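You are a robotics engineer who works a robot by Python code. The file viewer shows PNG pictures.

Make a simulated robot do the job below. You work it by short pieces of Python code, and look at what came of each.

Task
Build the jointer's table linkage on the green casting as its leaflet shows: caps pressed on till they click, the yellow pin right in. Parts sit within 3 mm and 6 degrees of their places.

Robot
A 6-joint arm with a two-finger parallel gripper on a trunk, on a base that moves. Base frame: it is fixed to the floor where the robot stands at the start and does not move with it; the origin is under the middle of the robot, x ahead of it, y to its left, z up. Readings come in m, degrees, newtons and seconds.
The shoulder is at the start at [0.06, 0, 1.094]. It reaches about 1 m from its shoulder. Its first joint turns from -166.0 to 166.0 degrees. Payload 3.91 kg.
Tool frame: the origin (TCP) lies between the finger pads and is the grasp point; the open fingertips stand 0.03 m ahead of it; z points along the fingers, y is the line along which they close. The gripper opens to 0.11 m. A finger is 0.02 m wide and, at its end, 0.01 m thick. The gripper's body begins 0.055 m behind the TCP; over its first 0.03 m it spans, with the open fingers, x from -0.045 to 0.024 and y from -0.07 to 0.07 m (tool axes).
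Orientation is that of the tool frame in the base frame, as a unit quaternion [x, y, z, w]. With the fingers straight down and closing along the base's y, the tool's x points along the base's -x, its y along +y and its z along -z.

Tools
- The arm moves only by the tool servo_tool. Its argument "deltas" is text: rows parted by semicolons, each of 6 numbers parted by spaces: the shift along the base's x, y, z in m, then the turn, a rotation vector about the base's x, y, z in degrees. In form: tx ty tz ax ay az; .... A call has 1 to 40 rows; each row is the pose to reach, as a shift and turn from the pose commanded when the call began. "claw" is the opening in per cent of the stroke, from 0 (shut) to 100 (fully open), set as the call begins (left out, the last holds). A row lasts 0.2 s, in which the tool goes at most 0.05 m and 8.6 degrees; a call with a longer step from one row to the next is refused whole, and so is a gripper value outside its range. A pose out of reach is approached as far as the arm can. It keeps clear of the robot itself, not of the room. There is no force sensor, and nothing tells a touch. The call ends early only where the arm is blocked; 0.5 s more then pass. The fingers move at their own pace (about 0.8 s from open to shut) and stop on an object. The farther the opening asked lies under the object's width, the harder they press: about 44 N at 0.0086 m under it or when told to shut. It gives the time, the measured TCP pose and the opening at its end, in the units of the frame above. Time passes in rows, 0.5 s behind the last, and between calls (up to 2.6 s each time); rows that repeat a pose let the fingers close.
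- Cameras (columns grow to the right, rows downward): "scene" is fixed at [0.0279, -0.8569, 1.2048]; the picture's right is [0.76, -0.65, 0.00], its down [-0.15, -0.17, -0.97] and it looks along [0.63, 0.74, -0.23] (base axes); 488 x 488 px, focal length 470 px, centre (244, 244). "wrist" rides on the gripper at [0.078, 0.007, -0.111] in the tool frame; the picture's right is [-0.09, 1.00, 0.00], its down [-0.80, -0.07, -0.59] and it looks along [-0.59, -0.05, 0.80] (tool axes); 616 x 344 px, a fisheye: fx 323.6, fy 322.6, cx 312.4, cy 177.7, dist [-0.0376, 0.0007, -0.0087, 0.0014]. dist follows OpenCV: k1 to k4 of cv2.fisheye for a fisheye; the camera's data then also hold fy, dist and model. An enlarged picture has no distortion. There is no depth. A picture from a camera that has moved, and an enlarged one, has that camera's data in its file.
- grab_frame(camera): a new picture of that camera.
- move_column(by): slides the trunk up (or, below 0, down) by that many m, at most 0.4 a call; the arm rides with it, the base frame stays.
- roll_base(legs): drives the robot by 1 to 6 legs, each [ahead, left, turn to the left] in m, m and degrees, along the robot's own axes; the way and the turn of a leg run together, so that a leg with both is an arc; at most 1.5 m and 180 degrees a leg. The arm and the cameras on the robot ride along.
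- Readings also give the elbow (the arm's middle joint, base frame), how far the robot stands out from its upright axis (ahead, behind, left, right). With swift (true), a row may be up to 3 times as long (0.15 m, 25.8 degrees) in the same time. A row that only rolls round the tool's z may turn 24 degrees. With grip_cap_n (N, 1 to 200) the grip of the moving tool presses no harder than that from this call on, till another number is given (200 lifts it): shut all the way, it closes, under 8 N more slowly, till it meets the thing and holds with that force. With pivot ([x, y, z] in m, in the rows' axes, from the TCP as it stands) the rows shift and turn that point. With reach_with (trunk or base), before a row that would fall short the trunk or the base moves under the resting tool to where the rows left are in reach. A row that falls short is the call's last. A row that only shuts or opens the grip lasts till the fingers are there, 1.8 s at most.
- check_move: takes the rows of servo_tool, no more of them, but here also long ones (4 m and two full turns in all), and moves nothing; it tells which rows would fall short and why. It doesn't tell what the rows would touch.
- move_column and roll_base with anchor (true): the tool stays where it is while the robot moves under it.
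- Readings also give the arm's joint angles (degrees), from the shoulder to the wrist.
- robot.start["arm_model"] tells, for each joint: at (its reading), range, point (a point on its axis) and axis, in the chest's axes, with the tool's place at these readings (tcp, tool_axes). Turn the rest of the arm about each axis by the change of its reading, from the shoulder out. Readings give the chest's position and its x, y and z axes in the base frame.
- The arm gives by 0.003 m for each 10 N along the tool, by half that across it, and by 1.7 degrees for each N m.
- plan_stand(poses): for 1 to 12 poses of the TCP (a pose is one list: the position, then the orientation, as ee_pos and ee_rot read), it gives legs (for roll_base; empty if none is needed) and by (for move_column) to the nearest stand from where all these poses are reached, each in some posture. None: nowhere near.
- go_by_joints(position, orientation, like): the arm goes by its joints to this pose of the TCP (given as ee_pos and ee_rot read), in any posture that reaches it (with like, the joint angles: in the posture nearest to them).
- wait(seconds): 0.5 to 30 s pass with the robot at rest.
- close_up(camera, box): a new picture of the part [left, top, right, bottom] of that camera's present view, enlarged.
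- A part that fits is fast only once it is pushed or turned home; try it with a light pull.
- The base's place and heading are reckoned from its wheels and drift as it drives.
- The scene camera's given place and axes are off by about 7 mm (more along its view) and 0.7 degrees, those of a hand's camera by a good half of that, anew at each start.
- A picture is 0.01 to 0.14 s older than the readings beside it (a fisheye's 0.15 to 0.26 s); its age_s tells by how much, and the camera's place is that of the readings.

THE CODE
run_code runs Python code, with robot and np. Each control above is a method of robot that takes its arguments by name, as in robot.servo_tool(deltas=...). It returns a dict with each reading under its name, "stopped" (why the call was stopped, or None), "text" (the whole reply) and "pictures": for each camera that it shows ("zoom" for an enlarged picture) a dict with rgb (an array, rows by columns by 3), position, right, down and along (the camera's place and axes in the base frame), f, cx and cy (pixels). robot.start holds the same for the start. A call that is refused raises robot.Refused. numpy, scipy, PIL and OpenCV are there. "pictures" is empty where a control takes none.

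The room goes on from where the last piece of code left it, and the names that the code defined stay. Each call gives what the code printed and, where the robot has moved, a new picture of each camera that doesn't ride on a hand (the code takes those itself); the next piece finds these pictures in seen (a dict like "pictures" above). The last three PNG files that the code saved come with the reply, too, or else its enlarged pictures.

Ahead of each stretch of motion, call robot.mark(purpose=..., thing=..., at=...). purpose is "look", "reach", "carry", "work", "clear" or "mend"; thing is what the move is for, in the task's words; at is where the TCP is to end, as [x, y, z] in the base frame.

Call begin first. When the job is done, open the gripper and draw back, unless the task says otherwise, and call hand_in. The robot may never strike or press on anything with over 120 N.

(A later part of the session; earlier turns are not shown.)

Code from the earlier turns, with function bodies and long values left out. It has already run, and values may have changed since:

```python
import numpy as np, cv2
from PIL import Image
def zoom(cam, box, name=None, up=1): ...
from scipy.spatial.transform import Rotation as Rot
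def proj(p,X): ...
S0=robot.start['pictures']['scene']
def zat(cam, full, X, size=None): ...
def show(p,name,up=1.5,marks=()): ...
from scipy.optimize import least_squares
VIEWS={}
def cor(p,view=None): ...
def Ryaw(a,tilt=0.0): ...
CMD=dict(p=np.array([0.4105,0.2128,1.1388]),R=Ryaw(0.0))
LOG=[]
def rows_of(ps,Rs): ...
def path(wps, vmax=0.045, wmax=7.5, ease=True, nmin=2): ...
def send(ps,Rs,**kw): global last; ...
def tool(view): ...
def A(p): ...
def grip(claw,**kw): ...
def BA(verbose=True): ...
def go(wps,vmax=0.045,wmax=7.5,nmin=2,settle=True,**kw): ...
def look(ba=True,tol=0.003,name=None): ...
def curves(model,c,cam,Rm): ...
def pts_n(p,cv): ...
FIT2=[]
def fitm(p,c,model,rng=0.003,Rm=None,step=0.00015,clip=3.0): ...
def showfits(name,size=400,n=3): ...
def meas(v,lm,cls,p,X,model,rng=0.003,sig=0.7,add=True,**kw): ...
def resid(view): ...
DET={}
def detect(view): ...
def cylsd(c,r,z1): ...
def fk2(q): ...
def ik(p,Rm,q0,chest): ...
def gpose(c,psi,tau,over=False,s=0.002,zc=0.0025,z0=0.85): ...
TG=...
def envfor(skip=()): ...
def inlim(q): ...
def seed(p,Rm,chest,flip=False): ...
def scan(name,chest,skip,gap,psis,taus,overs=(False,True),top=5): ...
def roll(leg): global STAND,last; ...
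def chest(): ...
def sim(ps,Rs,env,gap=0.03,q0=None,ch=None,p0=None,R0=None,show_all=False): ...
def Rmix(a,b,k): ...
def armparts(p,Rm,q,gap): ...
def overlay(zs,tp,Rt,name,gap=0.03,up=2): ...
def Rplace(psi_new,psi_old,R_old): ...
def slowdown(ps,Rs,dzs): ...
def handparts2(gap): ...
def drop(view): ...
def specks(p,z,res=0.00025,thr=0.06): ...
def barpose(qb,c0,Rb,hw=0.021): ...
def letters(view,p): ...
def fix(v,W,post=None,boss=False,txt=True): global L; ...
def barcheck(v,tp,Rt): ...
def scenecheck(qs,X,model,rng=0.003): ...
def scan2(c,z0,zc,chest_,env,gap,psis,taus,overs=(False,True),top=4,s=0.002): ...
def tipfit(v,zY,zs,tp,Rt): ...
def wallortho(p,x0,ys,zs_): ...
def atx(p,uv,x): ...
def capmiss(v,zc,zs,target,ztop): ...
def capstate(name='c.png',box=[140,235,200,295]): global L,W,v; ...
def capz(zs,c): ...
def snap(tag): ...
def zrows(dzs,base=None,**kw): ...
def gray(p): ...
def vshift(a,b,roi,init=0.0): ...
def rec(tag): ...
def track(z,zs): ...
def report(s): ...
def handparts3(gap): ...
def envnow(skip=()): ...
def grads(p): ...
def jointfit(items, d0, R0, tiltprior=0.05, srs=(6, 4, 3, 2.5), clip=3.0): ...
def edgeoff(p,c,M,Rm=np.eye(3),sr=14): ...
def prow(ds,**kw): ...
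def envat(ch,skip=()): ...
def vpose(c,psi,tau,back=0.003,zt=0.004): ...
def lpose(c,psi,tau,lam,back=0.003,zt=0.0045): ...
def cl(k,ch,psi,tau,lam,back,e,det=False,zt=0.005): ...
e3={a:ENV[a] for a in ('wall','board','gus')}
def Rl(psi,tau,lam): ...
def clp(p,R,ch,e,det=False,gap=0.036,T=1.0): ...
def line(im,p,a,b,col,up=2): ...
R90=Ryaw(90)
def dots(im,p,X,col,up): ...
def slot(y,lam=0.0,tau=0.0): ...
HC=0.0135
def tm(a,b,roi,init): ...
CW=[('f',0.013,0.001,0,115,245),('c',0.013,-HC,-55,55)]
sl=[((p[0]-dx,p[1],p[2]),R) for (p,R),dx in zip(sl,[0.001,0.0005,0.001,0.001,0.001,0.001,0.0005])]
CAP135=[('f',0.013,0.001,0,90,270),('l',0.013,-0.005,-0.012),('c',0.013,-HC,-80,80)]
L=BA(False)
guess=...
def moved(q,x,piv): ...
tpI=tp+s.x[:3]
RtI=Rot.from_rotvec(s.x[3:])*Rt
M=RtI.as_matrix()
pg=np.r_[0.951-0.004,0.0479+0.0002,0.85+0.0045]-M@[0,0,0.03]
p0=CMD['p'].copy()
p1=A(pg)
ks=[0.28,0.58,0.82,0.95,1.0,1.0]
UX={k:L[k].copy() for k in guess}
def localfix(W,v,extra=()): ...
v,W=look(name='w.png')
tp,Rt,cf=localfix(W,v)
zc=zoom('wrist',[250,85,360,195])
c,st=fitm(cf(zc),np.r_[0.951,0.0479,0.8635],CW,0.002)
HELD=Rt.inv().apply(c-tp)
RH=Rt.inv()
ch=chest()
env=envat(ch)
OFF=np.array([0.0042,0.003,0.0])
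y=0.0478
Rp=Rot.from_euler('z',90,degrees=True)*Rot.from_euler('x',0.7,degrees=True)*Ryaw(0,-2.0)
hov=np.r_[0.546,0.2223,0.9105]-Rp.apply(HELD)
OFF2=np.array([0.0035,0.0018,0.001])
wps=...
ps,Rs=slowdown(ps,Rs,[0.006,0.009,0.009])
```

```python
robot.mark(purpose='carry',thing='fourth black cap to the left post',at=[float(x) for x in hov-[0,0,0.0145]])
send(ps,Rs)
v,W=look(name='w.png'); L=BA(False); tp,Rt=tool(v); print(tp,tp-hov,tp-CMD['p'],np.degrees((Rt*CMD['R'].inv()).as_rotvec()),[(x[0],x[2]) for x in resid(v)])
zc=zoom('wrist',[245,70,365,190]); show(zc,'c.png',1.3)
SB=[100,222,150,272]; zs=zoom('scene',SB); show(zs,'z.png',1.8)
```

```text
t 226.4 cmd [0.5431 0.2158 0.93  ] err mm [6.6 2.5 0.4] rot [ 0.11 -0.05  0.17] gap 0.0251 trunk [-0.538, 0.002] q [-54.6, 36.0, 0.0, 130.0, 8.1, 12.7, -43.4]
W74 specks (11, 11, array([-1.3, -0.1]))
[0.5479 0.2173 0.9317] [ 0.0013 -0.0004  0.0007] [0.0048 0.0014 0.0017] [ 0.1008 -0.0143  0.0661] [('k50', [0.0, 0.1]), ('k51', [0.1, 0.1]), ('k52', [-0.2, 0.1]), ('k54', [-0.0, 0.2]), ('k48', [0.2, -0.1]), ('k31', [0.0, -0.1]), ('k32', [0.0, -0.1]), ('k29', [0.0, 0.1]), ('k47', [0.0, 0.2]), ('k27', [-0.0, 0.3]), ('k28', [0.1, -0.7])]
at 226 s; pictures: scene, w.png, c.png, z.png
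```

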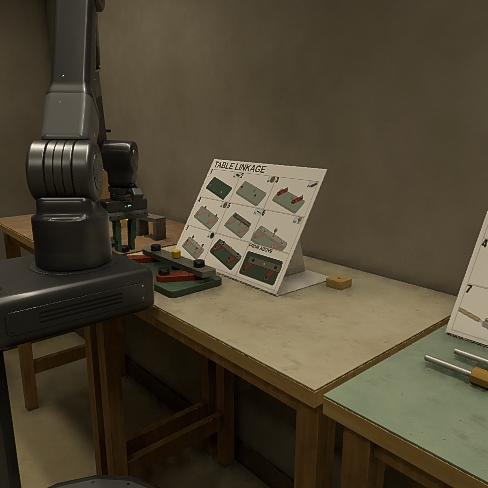

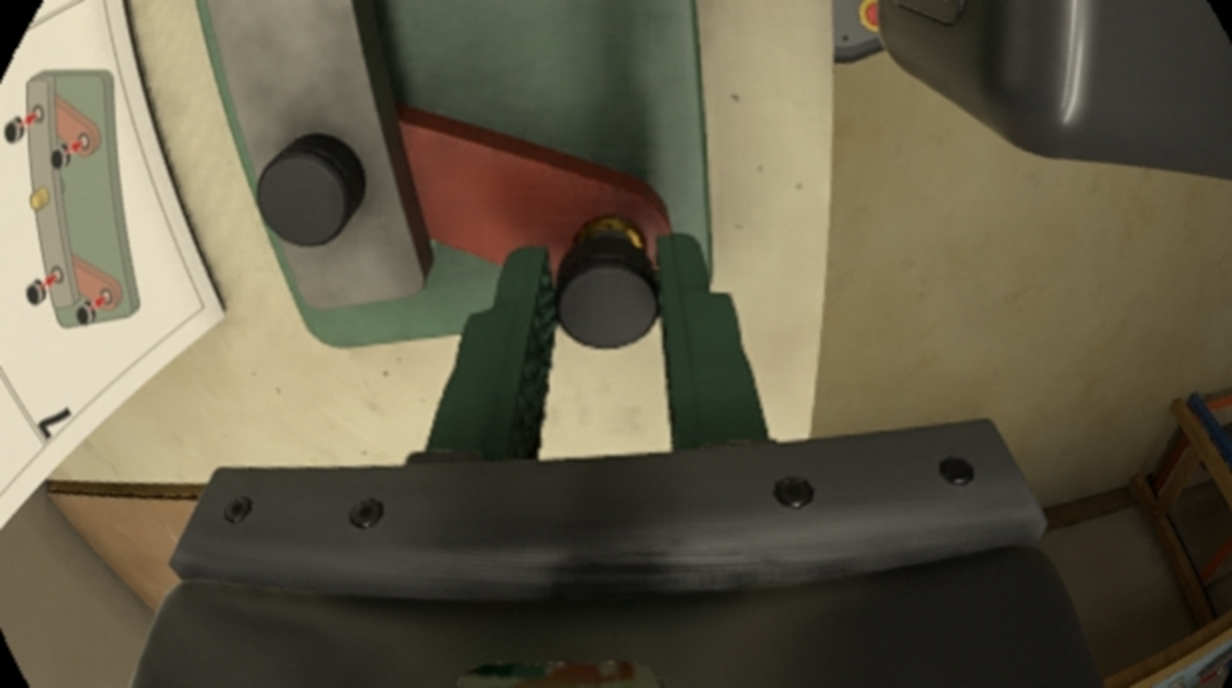

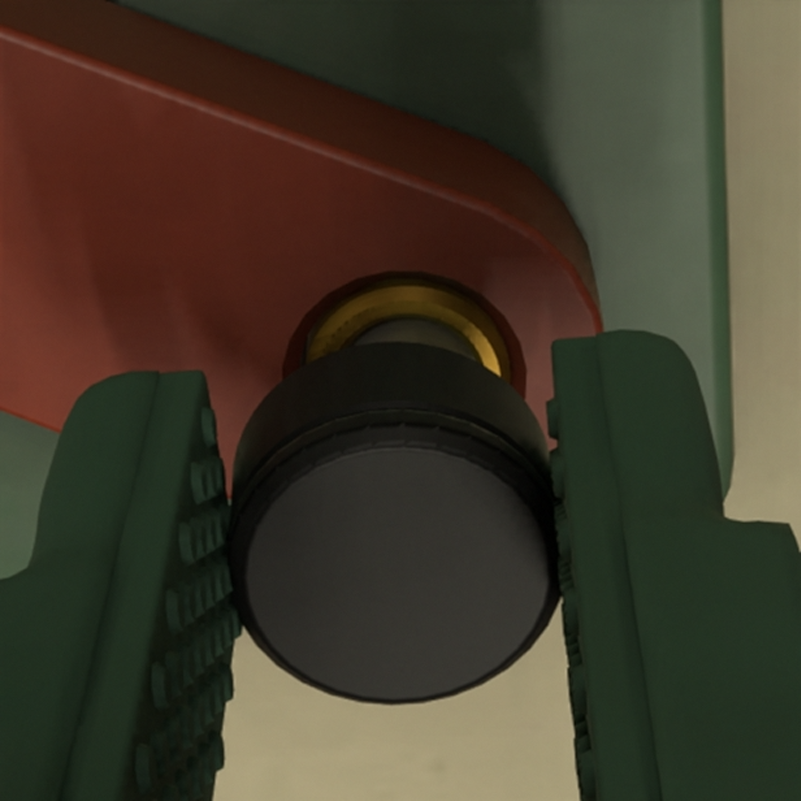

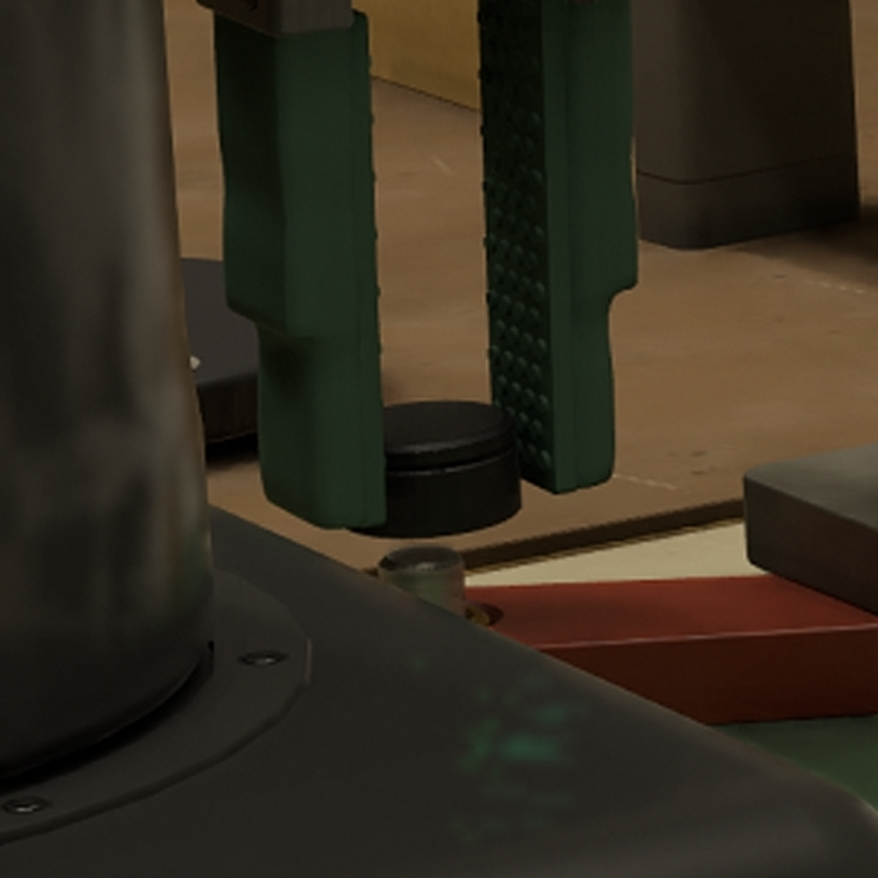

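```python
FIT2.clear(); qs=cor(zs); Rc=Rot.from_rotvec(np.radians([0,0,0])).as_matrix()
hc=meas(v,'seat','',zc,np.r_[0.546,0.2223,0.8819],[('c',0.0107,0,-85,85)],0.0015,add=False)
hb=meas(v,'bush','',zc,np.r_[0.546,0.2223,0.8815],[('c',0.006,0,-50,50)],0.0012,add=False)
PS=[('f',0.006,0.0015,0,100,260),('l',0.006,-0.002,-0.007,(1,))]
ps_,st=fitm(qs,np.r_[0.546,0.2223,0.8916],PS,0.002); print('post in scene',ps_,st,(proj(qs,ps_)-proj(qs,np.r_[0.546,0.2223,0.8916]))*0.26)
hs=ps_-[0,0,0.0097]; hw=np.r_[(hc[:2]+np.array([0.546,0.2223]))/2,0.8819]
d0=tp+Rt.apply(HELD)-hw; print('first guess',d0*1000)
CS=[('l',0.013,-0.005,-0.012,(1,)),('c',0.013,-HC,-40,80),('f',0.013,0.001,0,140,210)]
d,Rm=jointfit([(cor(zc,v),hw,CW),(qs,hs,CS)],d0,Rc,tiltprior=0.04)
print('scene offs',edgeoff(qs,hs+d,CS,Rm,sr=8),'wrist offs',edgeoff(cor(zc,v),hw+d,[('f',0.013,0.001,0,115,135),('f',0.013,0.001,0,165,195),('f',0.013,0.001,0,225,245),('c',0.013,-HC,-15,15)],Rm,sr=8),'held',Rt.inv().apply(hw+d-tp))
showfits('f.png',420,3)
```

```text
W74 seat [0.5466 0.2222 0.8819] (0.21, 34, 34)
W74 bush [0.546  0.2216 0.8815] (0.39, 18, 20)
post in scene [0.5453 0.2215 0.8916] (0.2, 44, 46) [-0.2493  0.2722]
first guess [ 0.9655 -0.2538 29.3279]
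d mm [ 1.08 -0.28 29.34] axis [-0.02   -0.013   0.9997] bottom [ 1.34 -0.11 16.34] res 0.22 81 102
scene offs [0.42, 0.0, 0.0] wrist offs [0.0, 0.0, 0.06, -0.45] held [-0.0039  0.0002  0.0206]
at 226 s; pictures: f.png
```

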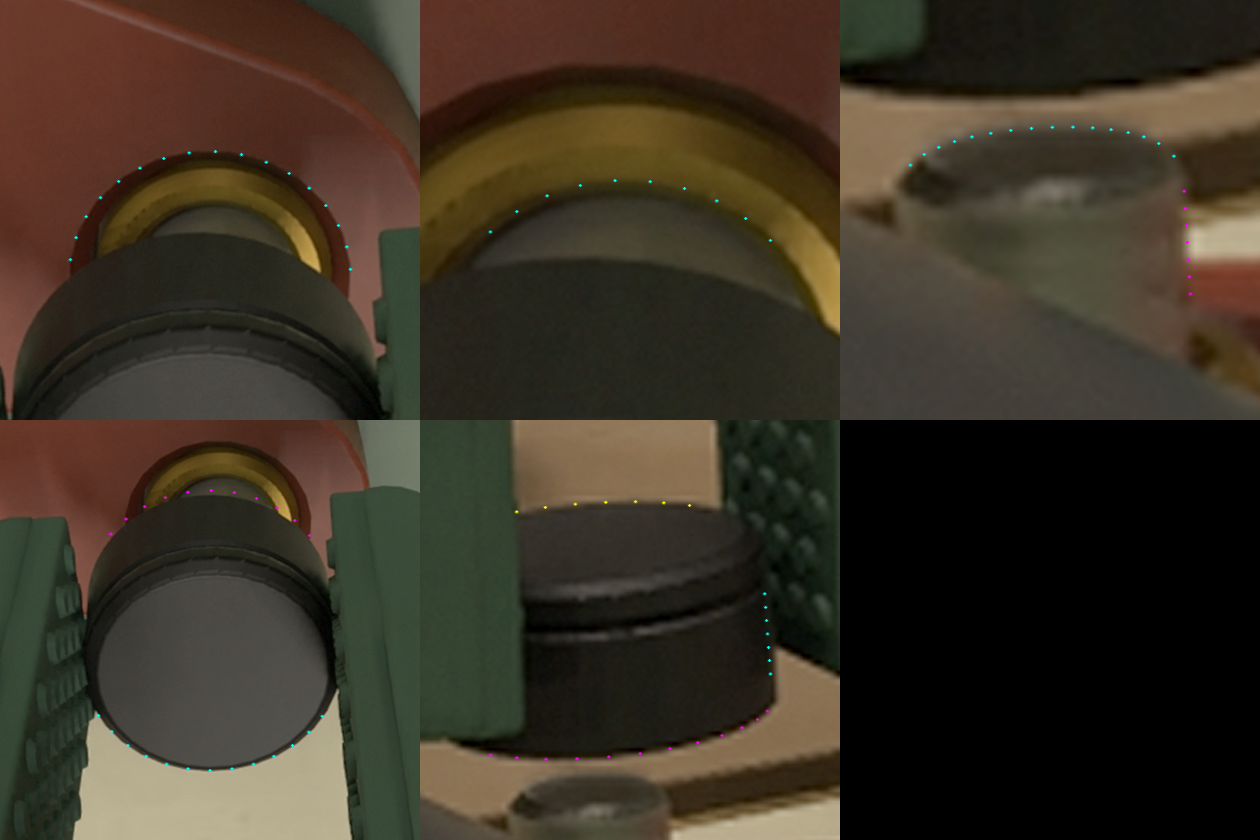

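```python
zs0,zc0=zs,zc; s_=np.dot(hs-qs['position'],qs['along'])/qs['f']*1000
R1=Rot.from_rotvec(np.radians([-0.3,1.1,0]))*CMD['R']; p0=CMD['p'].copy(); dxy=np.array([-0.00105,0.0002])
zz=[0.001,0.0025,0.0045,0.007,0.010,0.013,0.0145,0.0145]
send([p0+np.r_[dxy*min(1,(i+1)/2),-z] for i,z in enumerate(zz)],[Rmix(CMD['R'],R1,min(1,(i+1)/2)) for i in range(len(zz))])
v,W=look(); L=BA(False); tp1,Rt=tool(v); print(tp1,tp1-tp,tp1-CMD['p'],np.degrees((Rt*CMD['R'].inv()).as_rotvec())); tp=tp1
zc=zoom('wrist',[245,70,365,190]); show(zc,'c.png',1.2)
zs=zoom('scene',SB); show(zs,'z.png',1.8); qs=cor(zs)
print('cap shift in wrist',vshift(zc0,zc,(200,350,410,520)),'finger mm',tm(zs0,zs,(270,150,345,235),(-3,53))[0]*s_)
print('scene offs at seat',edgeoff(qs,hs+[0,0,0.014],[('l',0.013,-0.002,-0.008,(1,)),('f',0.013,0.001,0,140,200)],sr=10))
```

```text
t 228.1 cmd [0.542  0.216  0.9155] err mm [6.4 2.  2.8] rot [ 0.25 -0.02  0.03] gap 0.0251 trunk [-0.538, 0.002] q [-54.1, 39.1, 0.0, 128.8, 12.8, 11.7, -48.5]
W75 specks (10, 10, array([-0.7, -1. ]))
[0.5465 0.2173 0.9173] [-0.0013  0.     -0.0144] [0.0045 0.0013 0.0019] [ 0.1657 -0.0516  0.1167]
cap shift in wrist (np.float32(-0.35638428), np.float32(0.4595337), 0.9692938625213305) finger mm [-0.9842 13.8901]
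scene offs at seat [-0.63, 1.46]
at 228 s; pictures: scene, c.png, z.png
```

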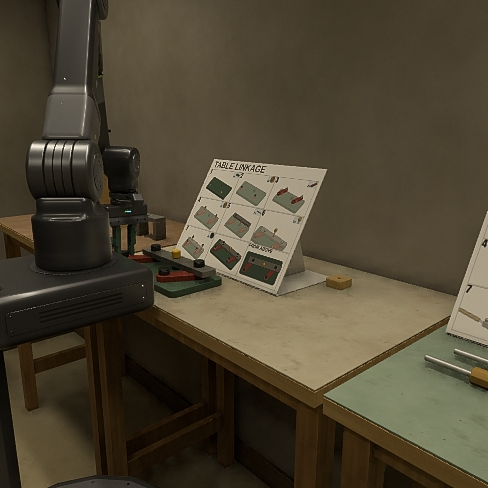

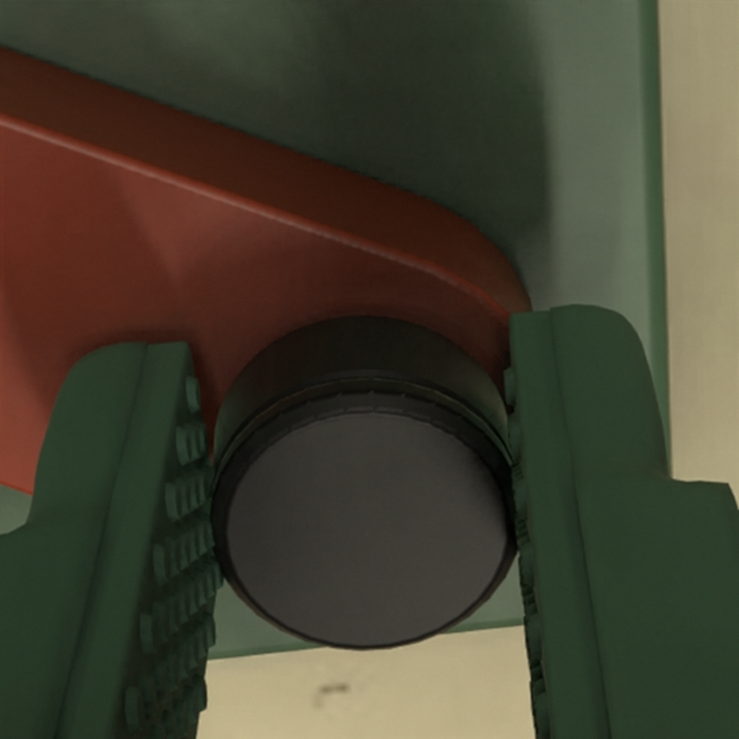

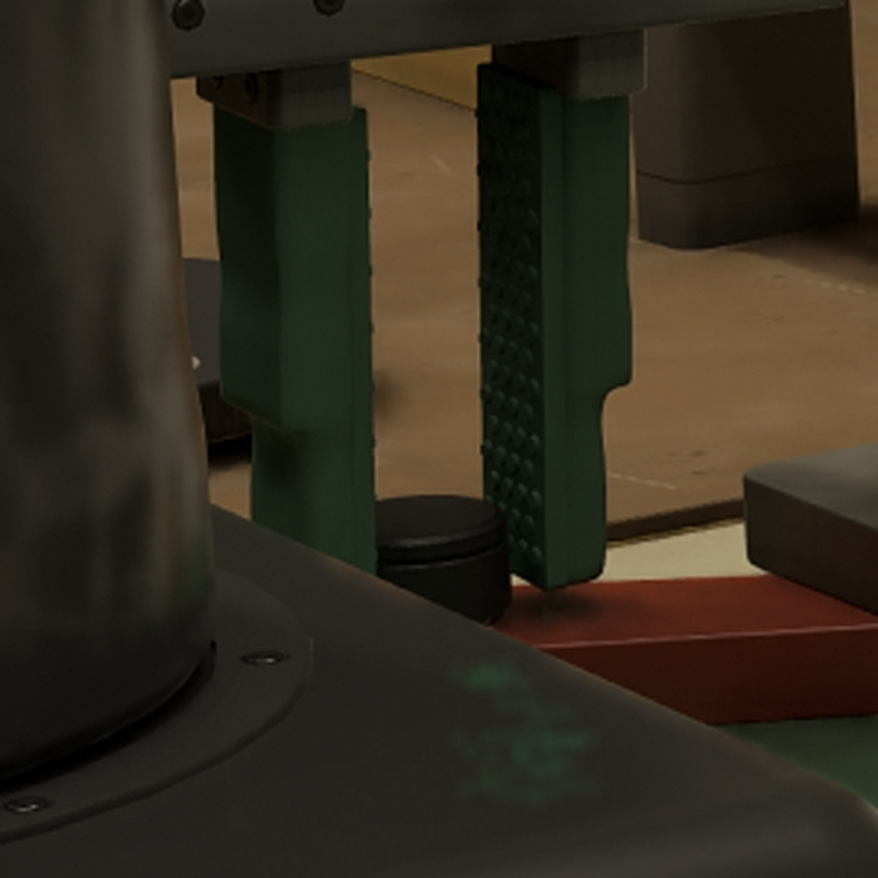

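```python
pn=CMD['p'].copy(); zsA,zcA=zs,zc; dv=np.array([0.0,0.012,-1.0]); HB=[100,178,150,228]
robot.mark(purpose='work',thing='press the fourth black cap till it clicks',at=[float(x) for x in tp])
prow([0.0015,0.005,0.0085,0.0105,0.0105,0.0105])
zsP=zoom('scene',SB); zcP=zoom('wrist',[245,70,365,190]); CT=[('l',0.013,-0.002,-0.008,(1,)),('f',0.013,0.001,0,140,200)]
print('pressed: finger',tm(zsA,zsP,(270,200,355,290),(0,4))[0]*s_,'cap in wrist',vshift(zcA,zcP,(200,350,410,520)))
print('scene offs at seat',edgeoff(cor(zsP),hs+[0,0,0.014],CT,sr=10))
show(zsP,'z.png',1.8)
```

```text
t 229.4 cmd [0.542  0.2161 0.905 ] err mm [ 5.5  1.  10.9] rot [ 0.81 -0.42  0.01] gap 0.025 trunk [-0.538, 0.002] q [-53.8, 39.5, 0.0, 128.8, 13.9, 10.9, -50.0]
pressed: finger [0.4011 1.1773] cap in wrist (np.float32(-0.55255127), np.float32(2.155243), 0.9884287563632052)
scene offs at seat [-0.26, 0.37]
at 229 s; pictures: scene, z.png
```

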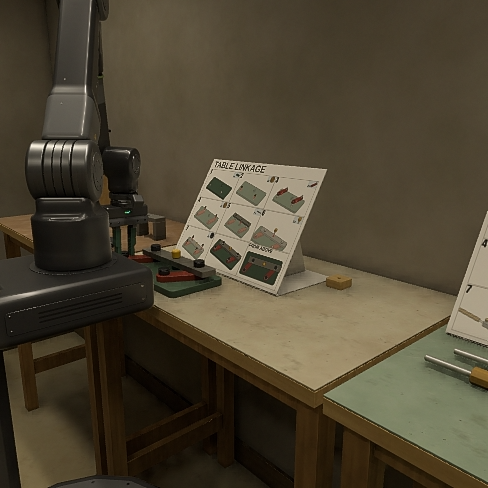

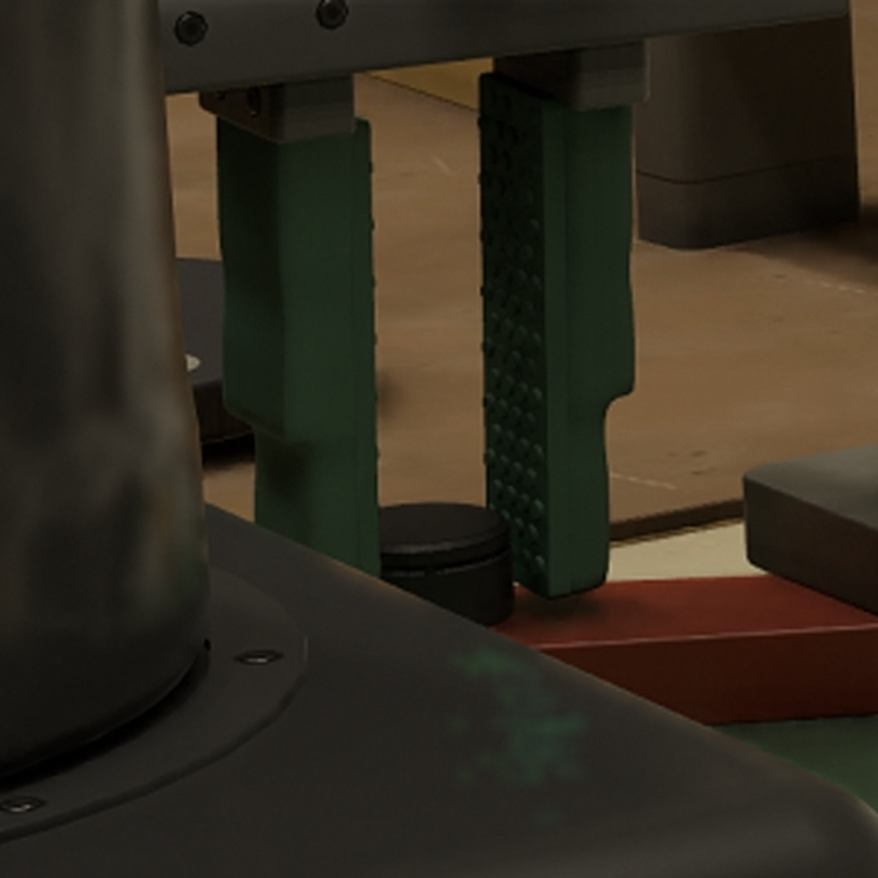

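```python
robot.mark(purpose='work',thing='light pull on the fourth black cap',at=[0.5465,0.2173,0.916])
prow([0.008,0.0055,0.0035,0.0022,0.0013,0.0006,0.0,-0.0004,-0.0006])
zsQ=zoom('scene',SB); zcQ=zoom('wrist',[245,70,365,190]); zbQ=zoom('scene',HB)
o=edgeoff(cor(zsQ),hs+[0,0,0.014],CT,sr=12); print('scene offs at seat',o)
print('pull vs pressed: finger',tm(zsP,zsQ,(270,200,355,290),(0,-2))[0]*s_,'cap in wrist',vshift(zcP,zcQ,(200,350,410,520)))
show(zsQ,'z.png',1.8); show(zbQ,'b.png',1)
```

```text
t 231.3 cmd [0.542  0.216  0.9161] err mm [ 5.5  1.3 -0.1] rot [ 0.41 -0.34  0.18] gap 0.025 trunk [-0.538, 0.002] q [-54.3, 39.4, 0.0, 129.1, 12.5, 10.9, -48.2]
scene offs at seat [-0.21, 0.37]
pull vs pressed: finger [-0.0498 -0.1211] cap in wrist (np.float32(-0.21302795), np.float32(-0.3026123), 0.9972997068927862)
at 231 s; pictures: scene, z.png, b.png
```

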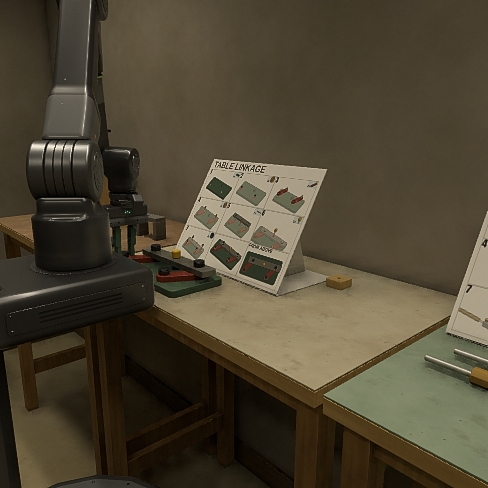

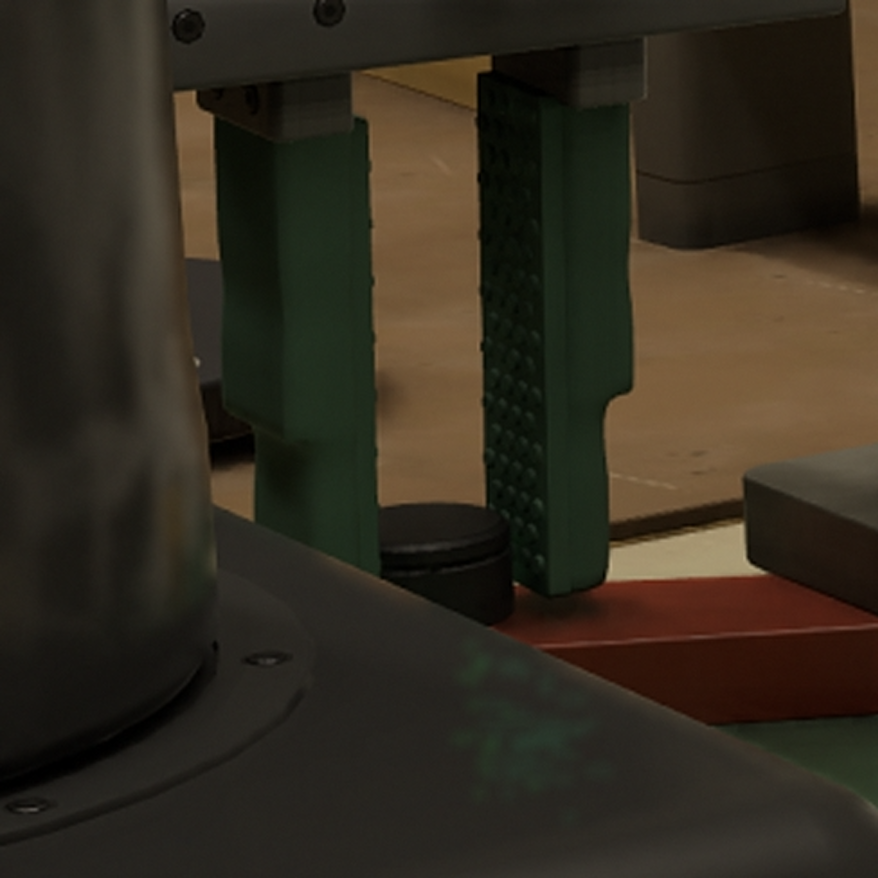

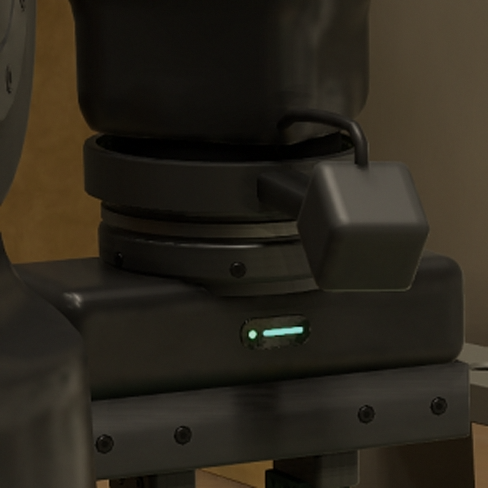

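```python
robot.mark(purpose='clear',thing='fourth black cap on the left post',at=[0.58,0.10,1.06])
grip(35)
zsR=zoom('scene',SB); zbR=zoom('scene',HB); print('hand rose mm',tm(zbQ,zbR,(110,130,450,450),(0,-3))[0]*s_*0.97,'cap',edgeoff(cor(zsR),hs+[0,0,0.014],CT,sr=12)); show(zsR,'z.png',1.8)
```

```text
t 232.1 cmd [0.542  0.216  0.9161] err mm [4.8 3.3 0.6] rot [ 0.33 -0.1   0.19] gap 0.0388 trunk [-0.538, 0.002] q [-54.4, 39.2, 0.0, 129.0, 12.7, 11.4, -48.3]
hand rose mm [-1.0549 -0.9593] cap [-0.21, 0.37]
at 232 s; pictures: scene, z.png
```

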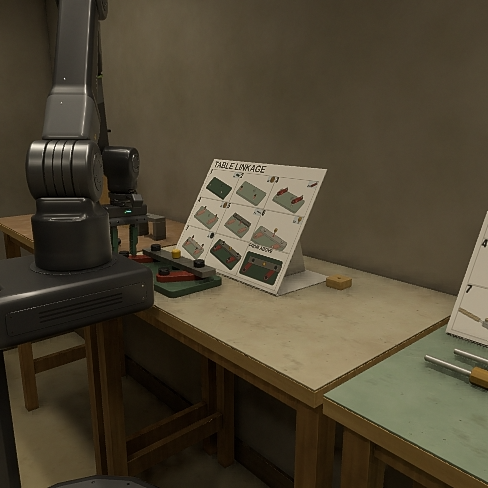

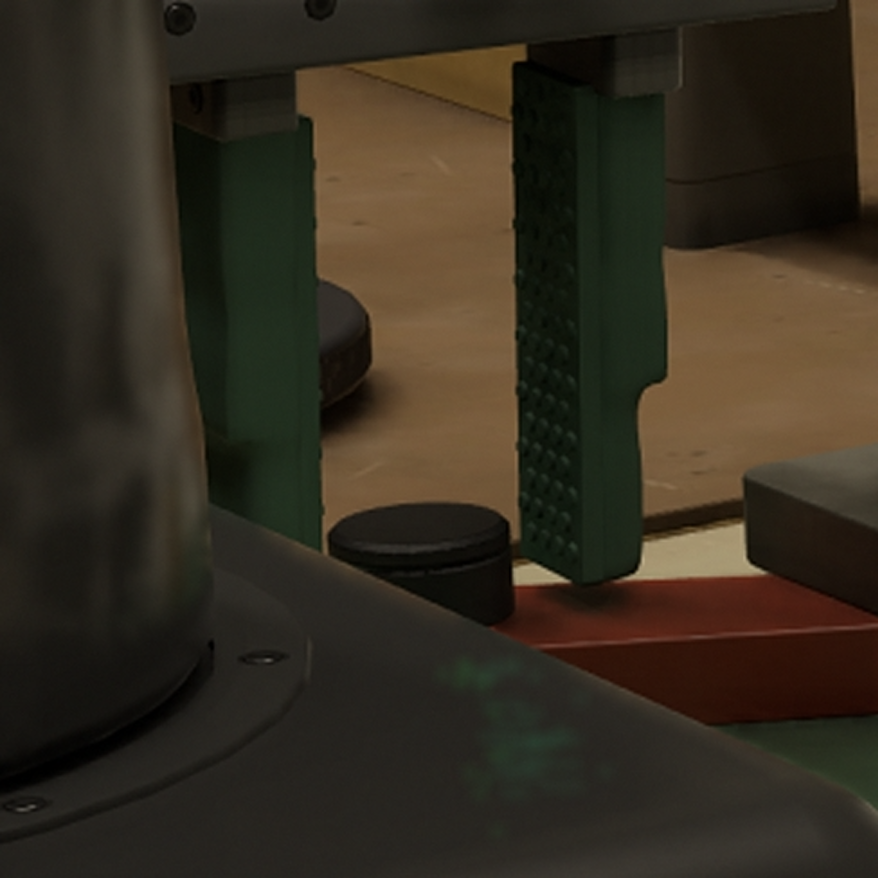

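```python
zcR=zoom('wrist',[245,70,365,190]); sh=tm(zcQ,zcR,(215,350,395,520),(-10,0)); print('cap shift in wrist px',sh)
v,W=look(); L=BA(False); tp,Rt=tool(v); FIT2.clear()
c=meas(v,'cap4','',zcR,np.r_[0.546,0.2223,0.8962],CAP135,0.002,add=False); print(tp,tp-CMD['p'],'cap in tool',Rt.inv().apply(c-tp),'held',HELD)
showfits('f.png',500,1)
```

```text
cap shift in wrist px (array([-14.3712,  -9.8622], dtype=float32), 0.9561996233751285)
W76 specks (10, 10, array([ 0.6, -1.1]))
W76 cap4 [0.546  0.2222 0.8962] (0.23, 59, 96)
[0.5454 0.2179 0.9169] [0.0033 0.0019 0.0008] cap in tool [-0.0036 -0.0013  0.0208] held [-0.004   0.0003  0.0207]
at 232 s; pictures: f.png
```

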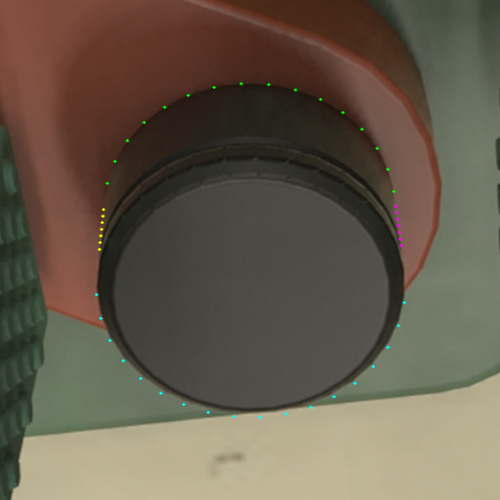

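```python
robot.mark(purpose='work',thing='light pull on the fourth black cap',at=[0.5467,0.2179,0.917])
p1=CMD['p']+[0.0013,0,0]
send([p1]*4,[CMD['R']]*4,claw=0)
zsG=zoom('scene',SB); print('regripped',edgeoff(cor(zsG),hs+[0,0,0.014],CT,sr=12))
pn=CMD['p'].copy(); prow([-0.0007,-0.0013,-0.0017])
zsH=zoom('scene',SB); zbH=zoom('scene',HB); zcH=zoom('wrist',[245,70,365,190]); o=edgeoff(cor(zsH),hs+[0,0,0.014],CT,sr=12); print('pulled',o,'finger',tm(zsG,zsH,(270,200,355,290),(0,-2))[0]*s_)
if o[1]<0.7:
    robot.mark(purpose='clear',thing='fourth black cap on the left post',at=[0.58,0.10,1.06])
    grip(35)
    zsR=zoom('scene',SB); zbR=zoom('scene',HB); zcR=zoom('wrist',[245,70,365,190])
    print('hand rose mm',tm(zbH,zbR,(110,130,450,450),(0,-5))[0]*s_*0.97,'cap',edgeoff(cor(zsR),hs+[0,0,0.014],CT,sr=12),'cap in wrist px',tm(zcH,zcR,(215,350,395,520),(0,-8))); show(zsR,'z.png',1.8)
```

```text
t 233.0 cmd [0.5433 0.216  0.9161] err mm [4.8 3.3 1.2] rot [ 0.25 -0.18  0.35] gap 0.0248 trunk [-0.538, 0.002] q [-54.1, 39.2, 0.0, 128.8, 12.8, 11.6, -48.6]
regripped [-0.37, 0.37]
t 233.8 cmd [0.5433 0.216  0.9178] err mm [ 4.9  3.4 -0.5] rot [ 0.17 -0.1   0.27] gap 0.0248 trunk [-0.538, 0.002] q [-54.1, 39.2, 0.0, 128.7, 12.5, 11.8, -48.3]
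pulled [-0.31, 0.37] finger [0.0023 0.0061]
t 234.6 cmd [0.5433 0.216  0.9178] err mm [6.2 2.7 1.3] rot [ 0.17 -0.1   0.27] gap 0.0387 trunk [-0.538, 0.002] q [-54.0, 38.9, 0.0, 128.7, 11.8, 12.1, -47.7]
hand rose mm [ 0.9294 -2.1136] cap [-0.37, 0.37] cap in wrist px (array([ 12.3521, -14.9496], dtype=float32), 0.8896745966714805)
at 235 s; pictures: scene, z.png
```

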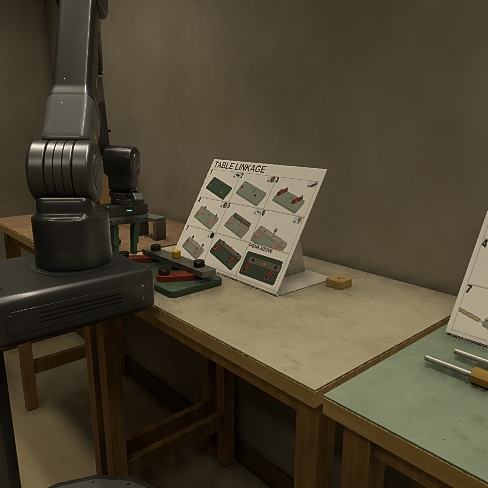

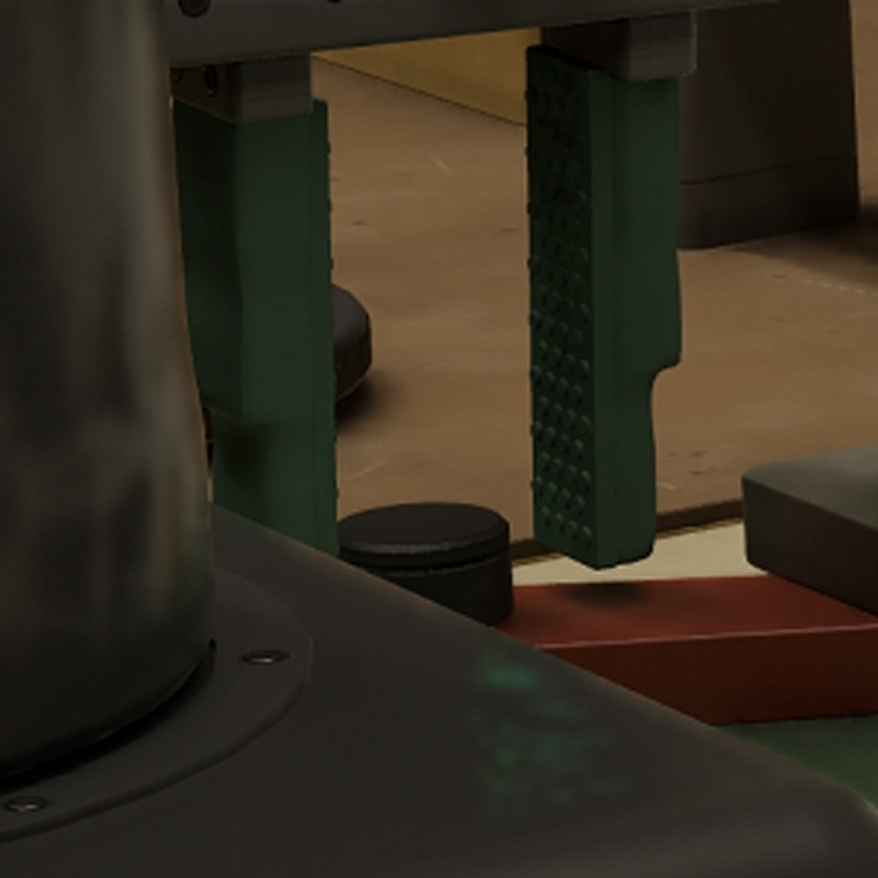

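```python
robot.mark(purpose='clear',thing='finished table linkage',at=[0.59,0.04,1.10])
env=envat(chest()); p0=CMD['p'].copy()
wps=[(p0+[0,0,0.06],None),((0.565,0.15,1.06),R90),((0.59,0.04,1.10),R90)]
ps,Rs=path(wps); sim(ps,Rs,env,0.06)
go(wps,claw=55)
v,W=look(name='w.png'); L=BA(False); tp,Rt=tool(v); print(tp,[(x[0],x[2]) for x in resid(v) if max(map(abs,x[2]))>1])
zs=zoom('scene',[115,215,235,305]); im=cv2.resize(zs['rgb'],None,fx=2,fy=2,interpolation=cv2.INTER_CUBIC); Image.fromarray((255*(im/255.)**0.7).astype(np.uint8)).save('z.png')
```

```text
rows 8 max joint step 10.4 worst (51, 0, [('fing/shelf', 51), ('body/shelf', 54), ('cam/armbase', 90)]) end [('body/armbase', 89), ('fing/armbase', 100), ('neck/armbase', 111)] [-14.   1.   0. 124.  -0.  55. -76.]
t 237.4 cmd [0.59 0.04 1.1 ] err mm [4.9 1.4 0.5] rot [ 0.16 -0.    0.08] gap 0.0609 trunk [-0.538, 0.002] q [-14.2, 1.5, 0.0, 123.5, 0.1, 54.9, -76.1]
W77 specks (5, 5, array([ 0.6, -0.5]))
[0.5943 0.0407 1.1018] []
at 237 s; pictures: scene, w.png, z.png
```

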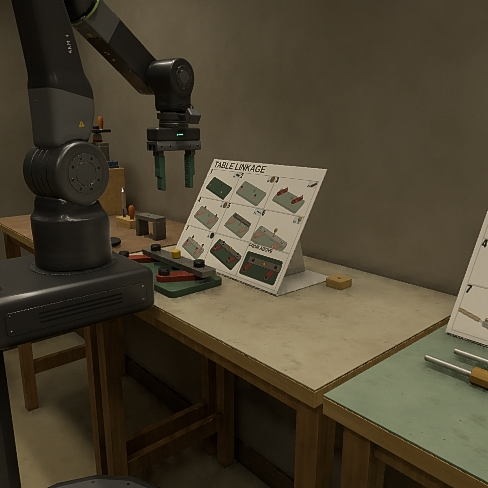

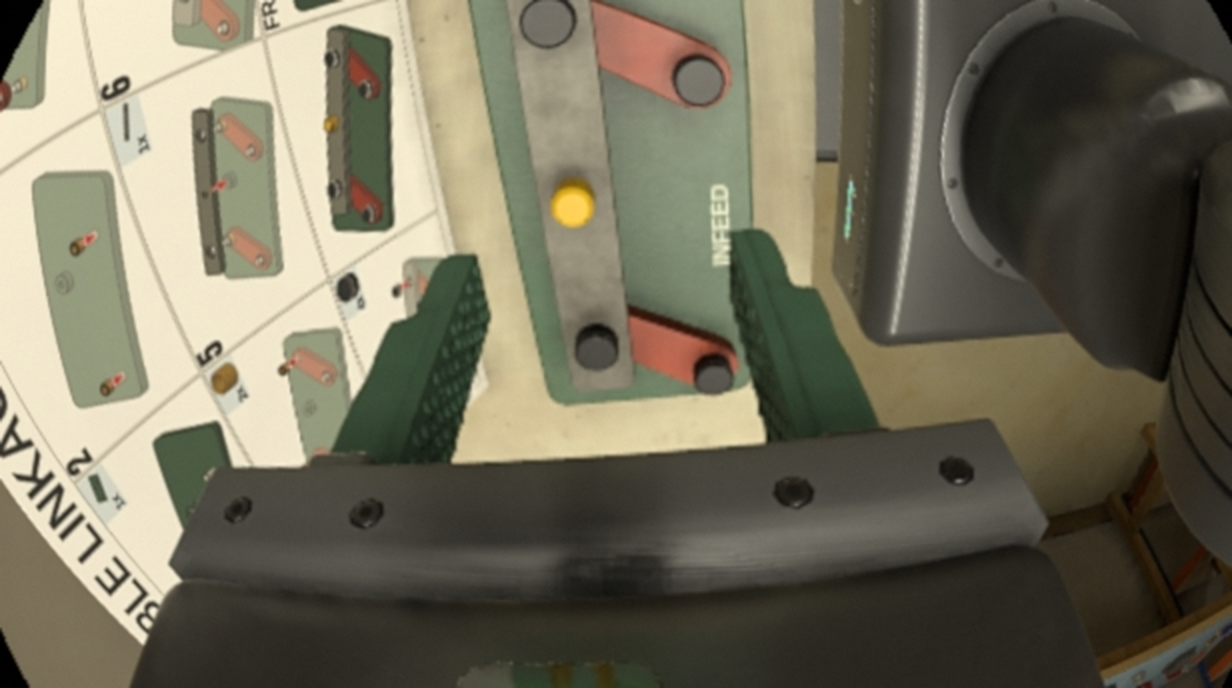

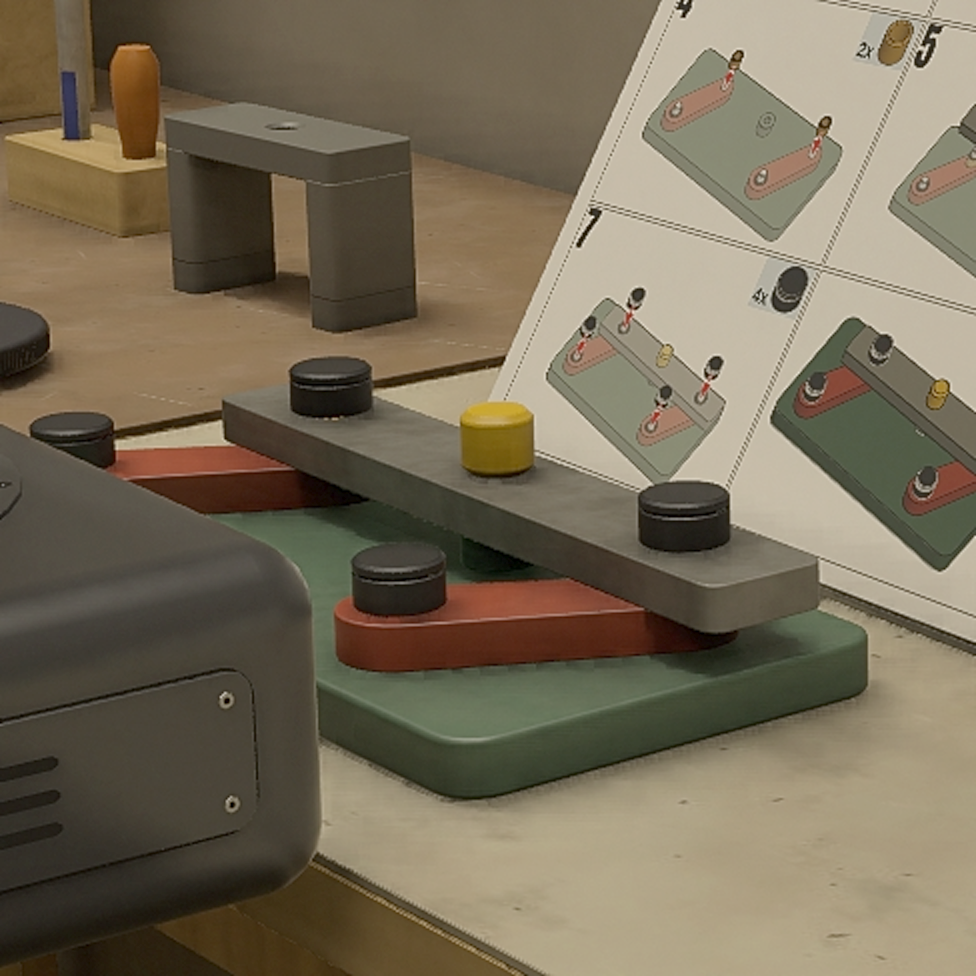

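```python
FIT2.clear(); tp,Rt=fix(v,W,txt=True); q=cor(W,v)
nom={'postR':(0.5503,0.0326,0.8962),'postL':(0.546,0.2223,0.8962),'pinR':(0.6202,-0.0064,0.910),'pinL':(0.6163,0.184,0.910)}
for k,X in nom.items():
    c=meas(v,'cap on '+k,'',zat('wrist',q,np.array(X)-[0,0,0.005],60),np.array(X),[('f',0.013,0.001,0,60,300),('c',0.013,-HC,-70,70)],0.003,add=False); print('   off mm',((c-X)*1000).round(1)[:2])
showfits('f.png',300,4)
S=robot.grab_frame(camera='scene')['pictures']['scene']; Qs=cor(S)
for k,X in list(nom.items()):
    z_=cor(zat('scene',Qs,np.array(X),45)); print(k,'top edge mm above nominal',edgeoff(z_,np.array(X)+[-0.0006,-0.0006,0],[('f',0.013,0.001,0,150,210)],sr=10))
zy=zat('scene',Qs,np.array([0.618,0.089,0.9]),40); im=cv2.resize(zy['rgb'],None,fx=1.5,fy=1.5,interpolation=cv2.INTER_CUBIC); Image.fromarray((255*(im/255.)**0.6).astype(np.uint8)).save('y.png')
for c_,r_ in LOG:
    if np.hypot(c_[0]-0.618,c_[1]-0.089)<0.03 and c_[2]<0.97: e=np.array(r_['ee_pos'])-c_; print(r_['time_s'],c_.round(4),(e*1000).round(1),r_['finger_gap'])
a=S0['rgb'].astype(float); b=S['rgb'].astype(float); b*=a[300:400,300:450].mean()/b[300:400,300:450].mean()
Image.fromarray(np.hstack([cv2.resize(x.clip(0,255).astype(np.uint8)[100:420],None,fx=1.6,fy=1.6,interpolation=cv2.INTER_CUBIC) for x in (a,b)])).save('cmp.png')
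```

```text
letters 6
tool [0.5943 0.0405 1.1017] [0.0043 0.0005 0.0017] [0.0684 0.005  0.2442] []
W77 cap on postR [0.5505 0.0326 0.8962] (0.82, 74, 76)
   off mm [0.2 0. ]
W77 cap on postL [0.546  0.2218 0.8962] (0.6, 74, 76)
   off mm [ 0.  -0.5]
W77 cap on pinR [ 0.6198 -0.0061  0.91  ] (0.85, 75, 76)
   off mm [-0.4  0.3]
W77 cap on pinL [0.6165 0.1837 0.91  ] (0.81, 75, 76)
   off mm [ 0.2 -0.3]
postR top edge mm above nominal [0.21]
postL top edge mm above nominal [0.05]
pinR top edge mm above nominal [0.13]
pinL top edge mm above nominal [0.28]
99.4 [0.6153 0.0901 0.9466] [ 3.2 -0.1  0.4] 0.0398
100.8 [0.6157 0.0896 0.9281] [ 2.7 -0.3  0.6] 0.0398
102.7 [0.6152 0.0902 0.9111] [3.7 0.2 3.2] 0.0398
103.5 [0.6152 0.0902 0.9111] [ 3.3 -1.7  0.3] 0.0532
114.0 [0.6153 0.0846 0.9619] [ 4.2 -0.5  0.4] 0.0202
114.9 [0.6149 0.0839 0.9574] [ 4.7 -0.5  0.2] 0.0202
117.2 [0.6146 0.0845 0.9264] [ 4.  -0.2  2.5] 0.0202
118.3 [0.6146 0.0845 0.9264] [ 4.4 -0.8  1.1] 0.0444
at 237 s; pictures: f.png, y.png, cmp.png
```

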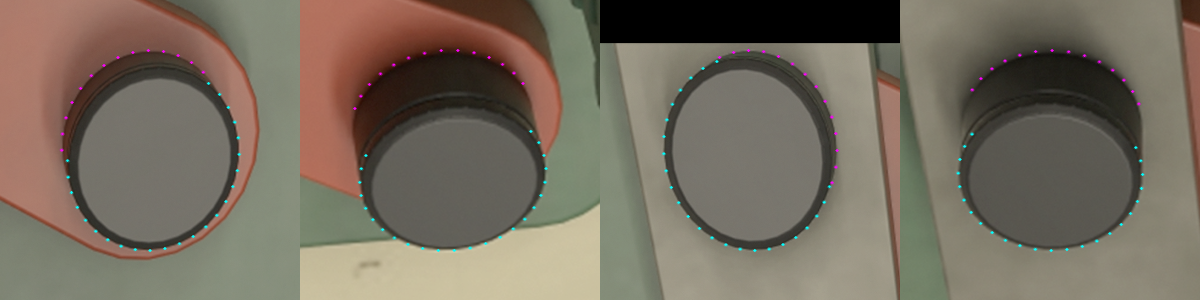

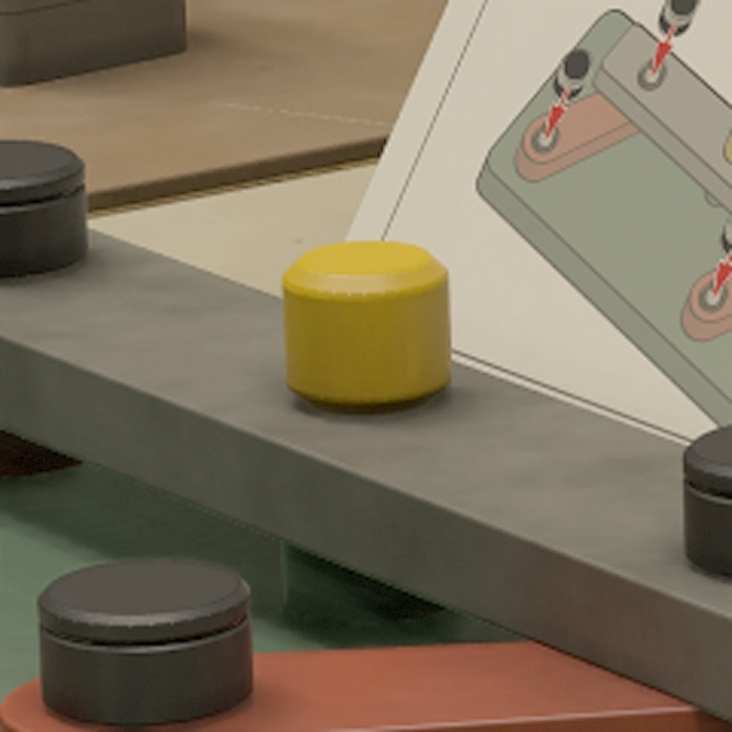

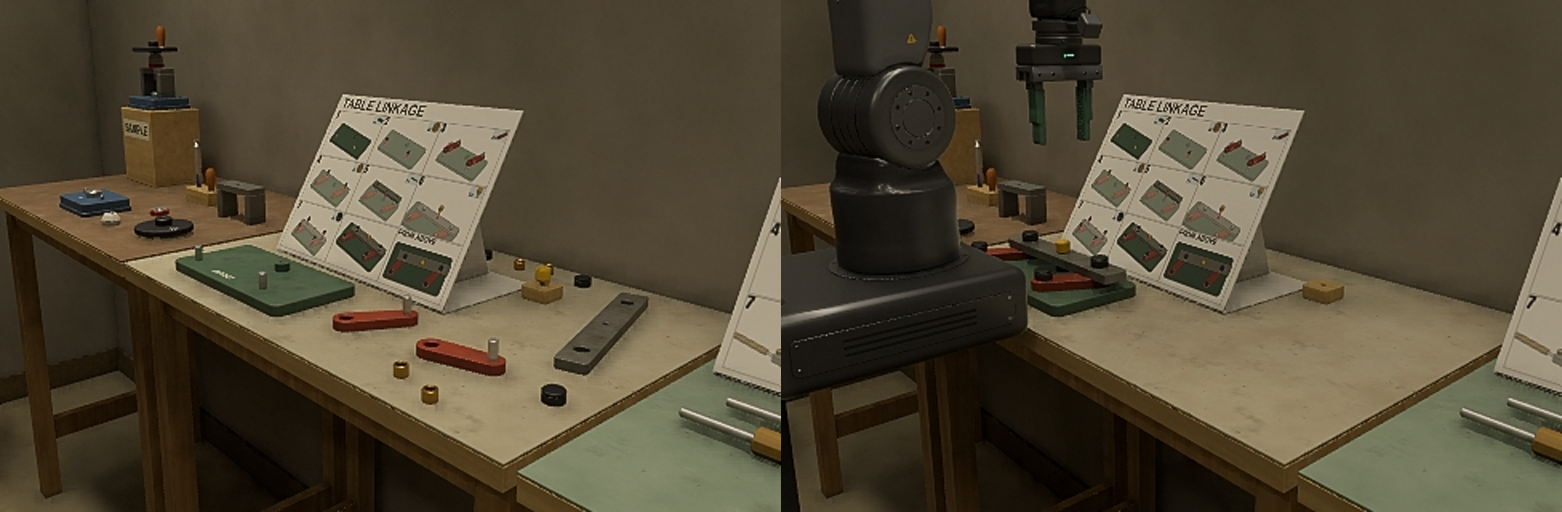

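```python
FIT2.clear()
cy=meas(v,'ypin','',zat('wrist',q,np.array([0.618,0.089,0.91]),50),np.array([0.618,0.089,0.916]),[('c',0.011,-0.0025,95,265),('c',0.011,-0.0175,-80,80)],0.002,add=False); print('boss',L['boss'])
qy=cor(zy); c0=np.r_[cy[:2]+[-0.0006,-0.0006],0.8958]
print('sides',edgeoff(qy,c0,[('l',0.011,0.005,0.015)],sr=8))
gx,gy=grads(qy)
def prof(r,zs_,a1=-30,a2=30):
    out=[]
    for z in zs_:
        X,N=pts_n(qy,curves([('c',r,z,a1,a2)],c0,np.array(qy['position']),np.eye(3))); u=proj(qy,X).astype(np.float32)[None]
        out.append(cv2.remap(qy['rgb'].astype(np.float32),u[...,0],u[...,1],cv2.INTER_CUBIC)[0].mean(0))
    return np.array(out)
zz=np.arange(-0.001,0.022,0.0004); P_=prof(0.011,zz)
for z,p_ in zip(zz,P_):
    if z<0.0042 or z>0.0158: print(round(z*1000,1),p_.round(0))
im=cv2.resize(qy['rgb'],None,fx=3,fy=3,interpolation=cv2.INTER_CUBIC); im=(255*(im/255.)**0.6).astype(np.uint8)
for M_,col in (([('c',0.0085,0,-80,80)],(0,255,255)),([('c',0.011,0.0025,-85,85)],(255,0,255)),([('c',0.011,0.0175,-85,85)],(255,0,255)),([('c',0.0085,0.020,-180,180)],(0,0,255))):
    dots(im,qy,curves(M_,c0,np.array(qy['position']),np.eye(3))[0],col,3)
Image.fromarray(im[420:900,480:990]).resize((1020,960)).save('y.png')
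```

```text
W77 ypin [0.6185 0.0891 0.916 ] (0.18, 34, 66)
boss [0.6182 0.0891 0.8813]
sides [-0.2, -0.12]
-1.0 [69. 62. 48.]
-0.6 [60. 54. 41.]
-0.2 [45. 40. 30.]
0.2 [37. 33. 24.]
0.6 [31. 27. 19.]
1.0 [18. 14.  6.]
1.4 [15. 10.  2.]
1.8 [15.  9.  1.]
2.2 [21. 12.  0.]
2.6 [42. 29.  1.]
3.0 [62. 44.  3.]
3.4 [76. 55.  6.]
3.8 [79. 57.  5.]
16.2 [98. 71.  5.]
16.6 [113.  83.   6.]
17.0 [127.  94.   9.]
17.4 [147. 112.  28.]
17.8 [168. 132.  54.]
18.2 [169. 133.  56.]
18.6 [168. 132.  54.]
19.0 [167. 131.  54.]
19.4 [169. 133.  54.]
19.8 [176. 138.  45.]
20.2 [176. 135.  23.]
20.6 [181. 140.  25.]
21.0 [181. 139.  26.]
21.4 [181. 140.  26.]
21.8 [181. 140.  26.]
at 237 s; pictures: y.png
```

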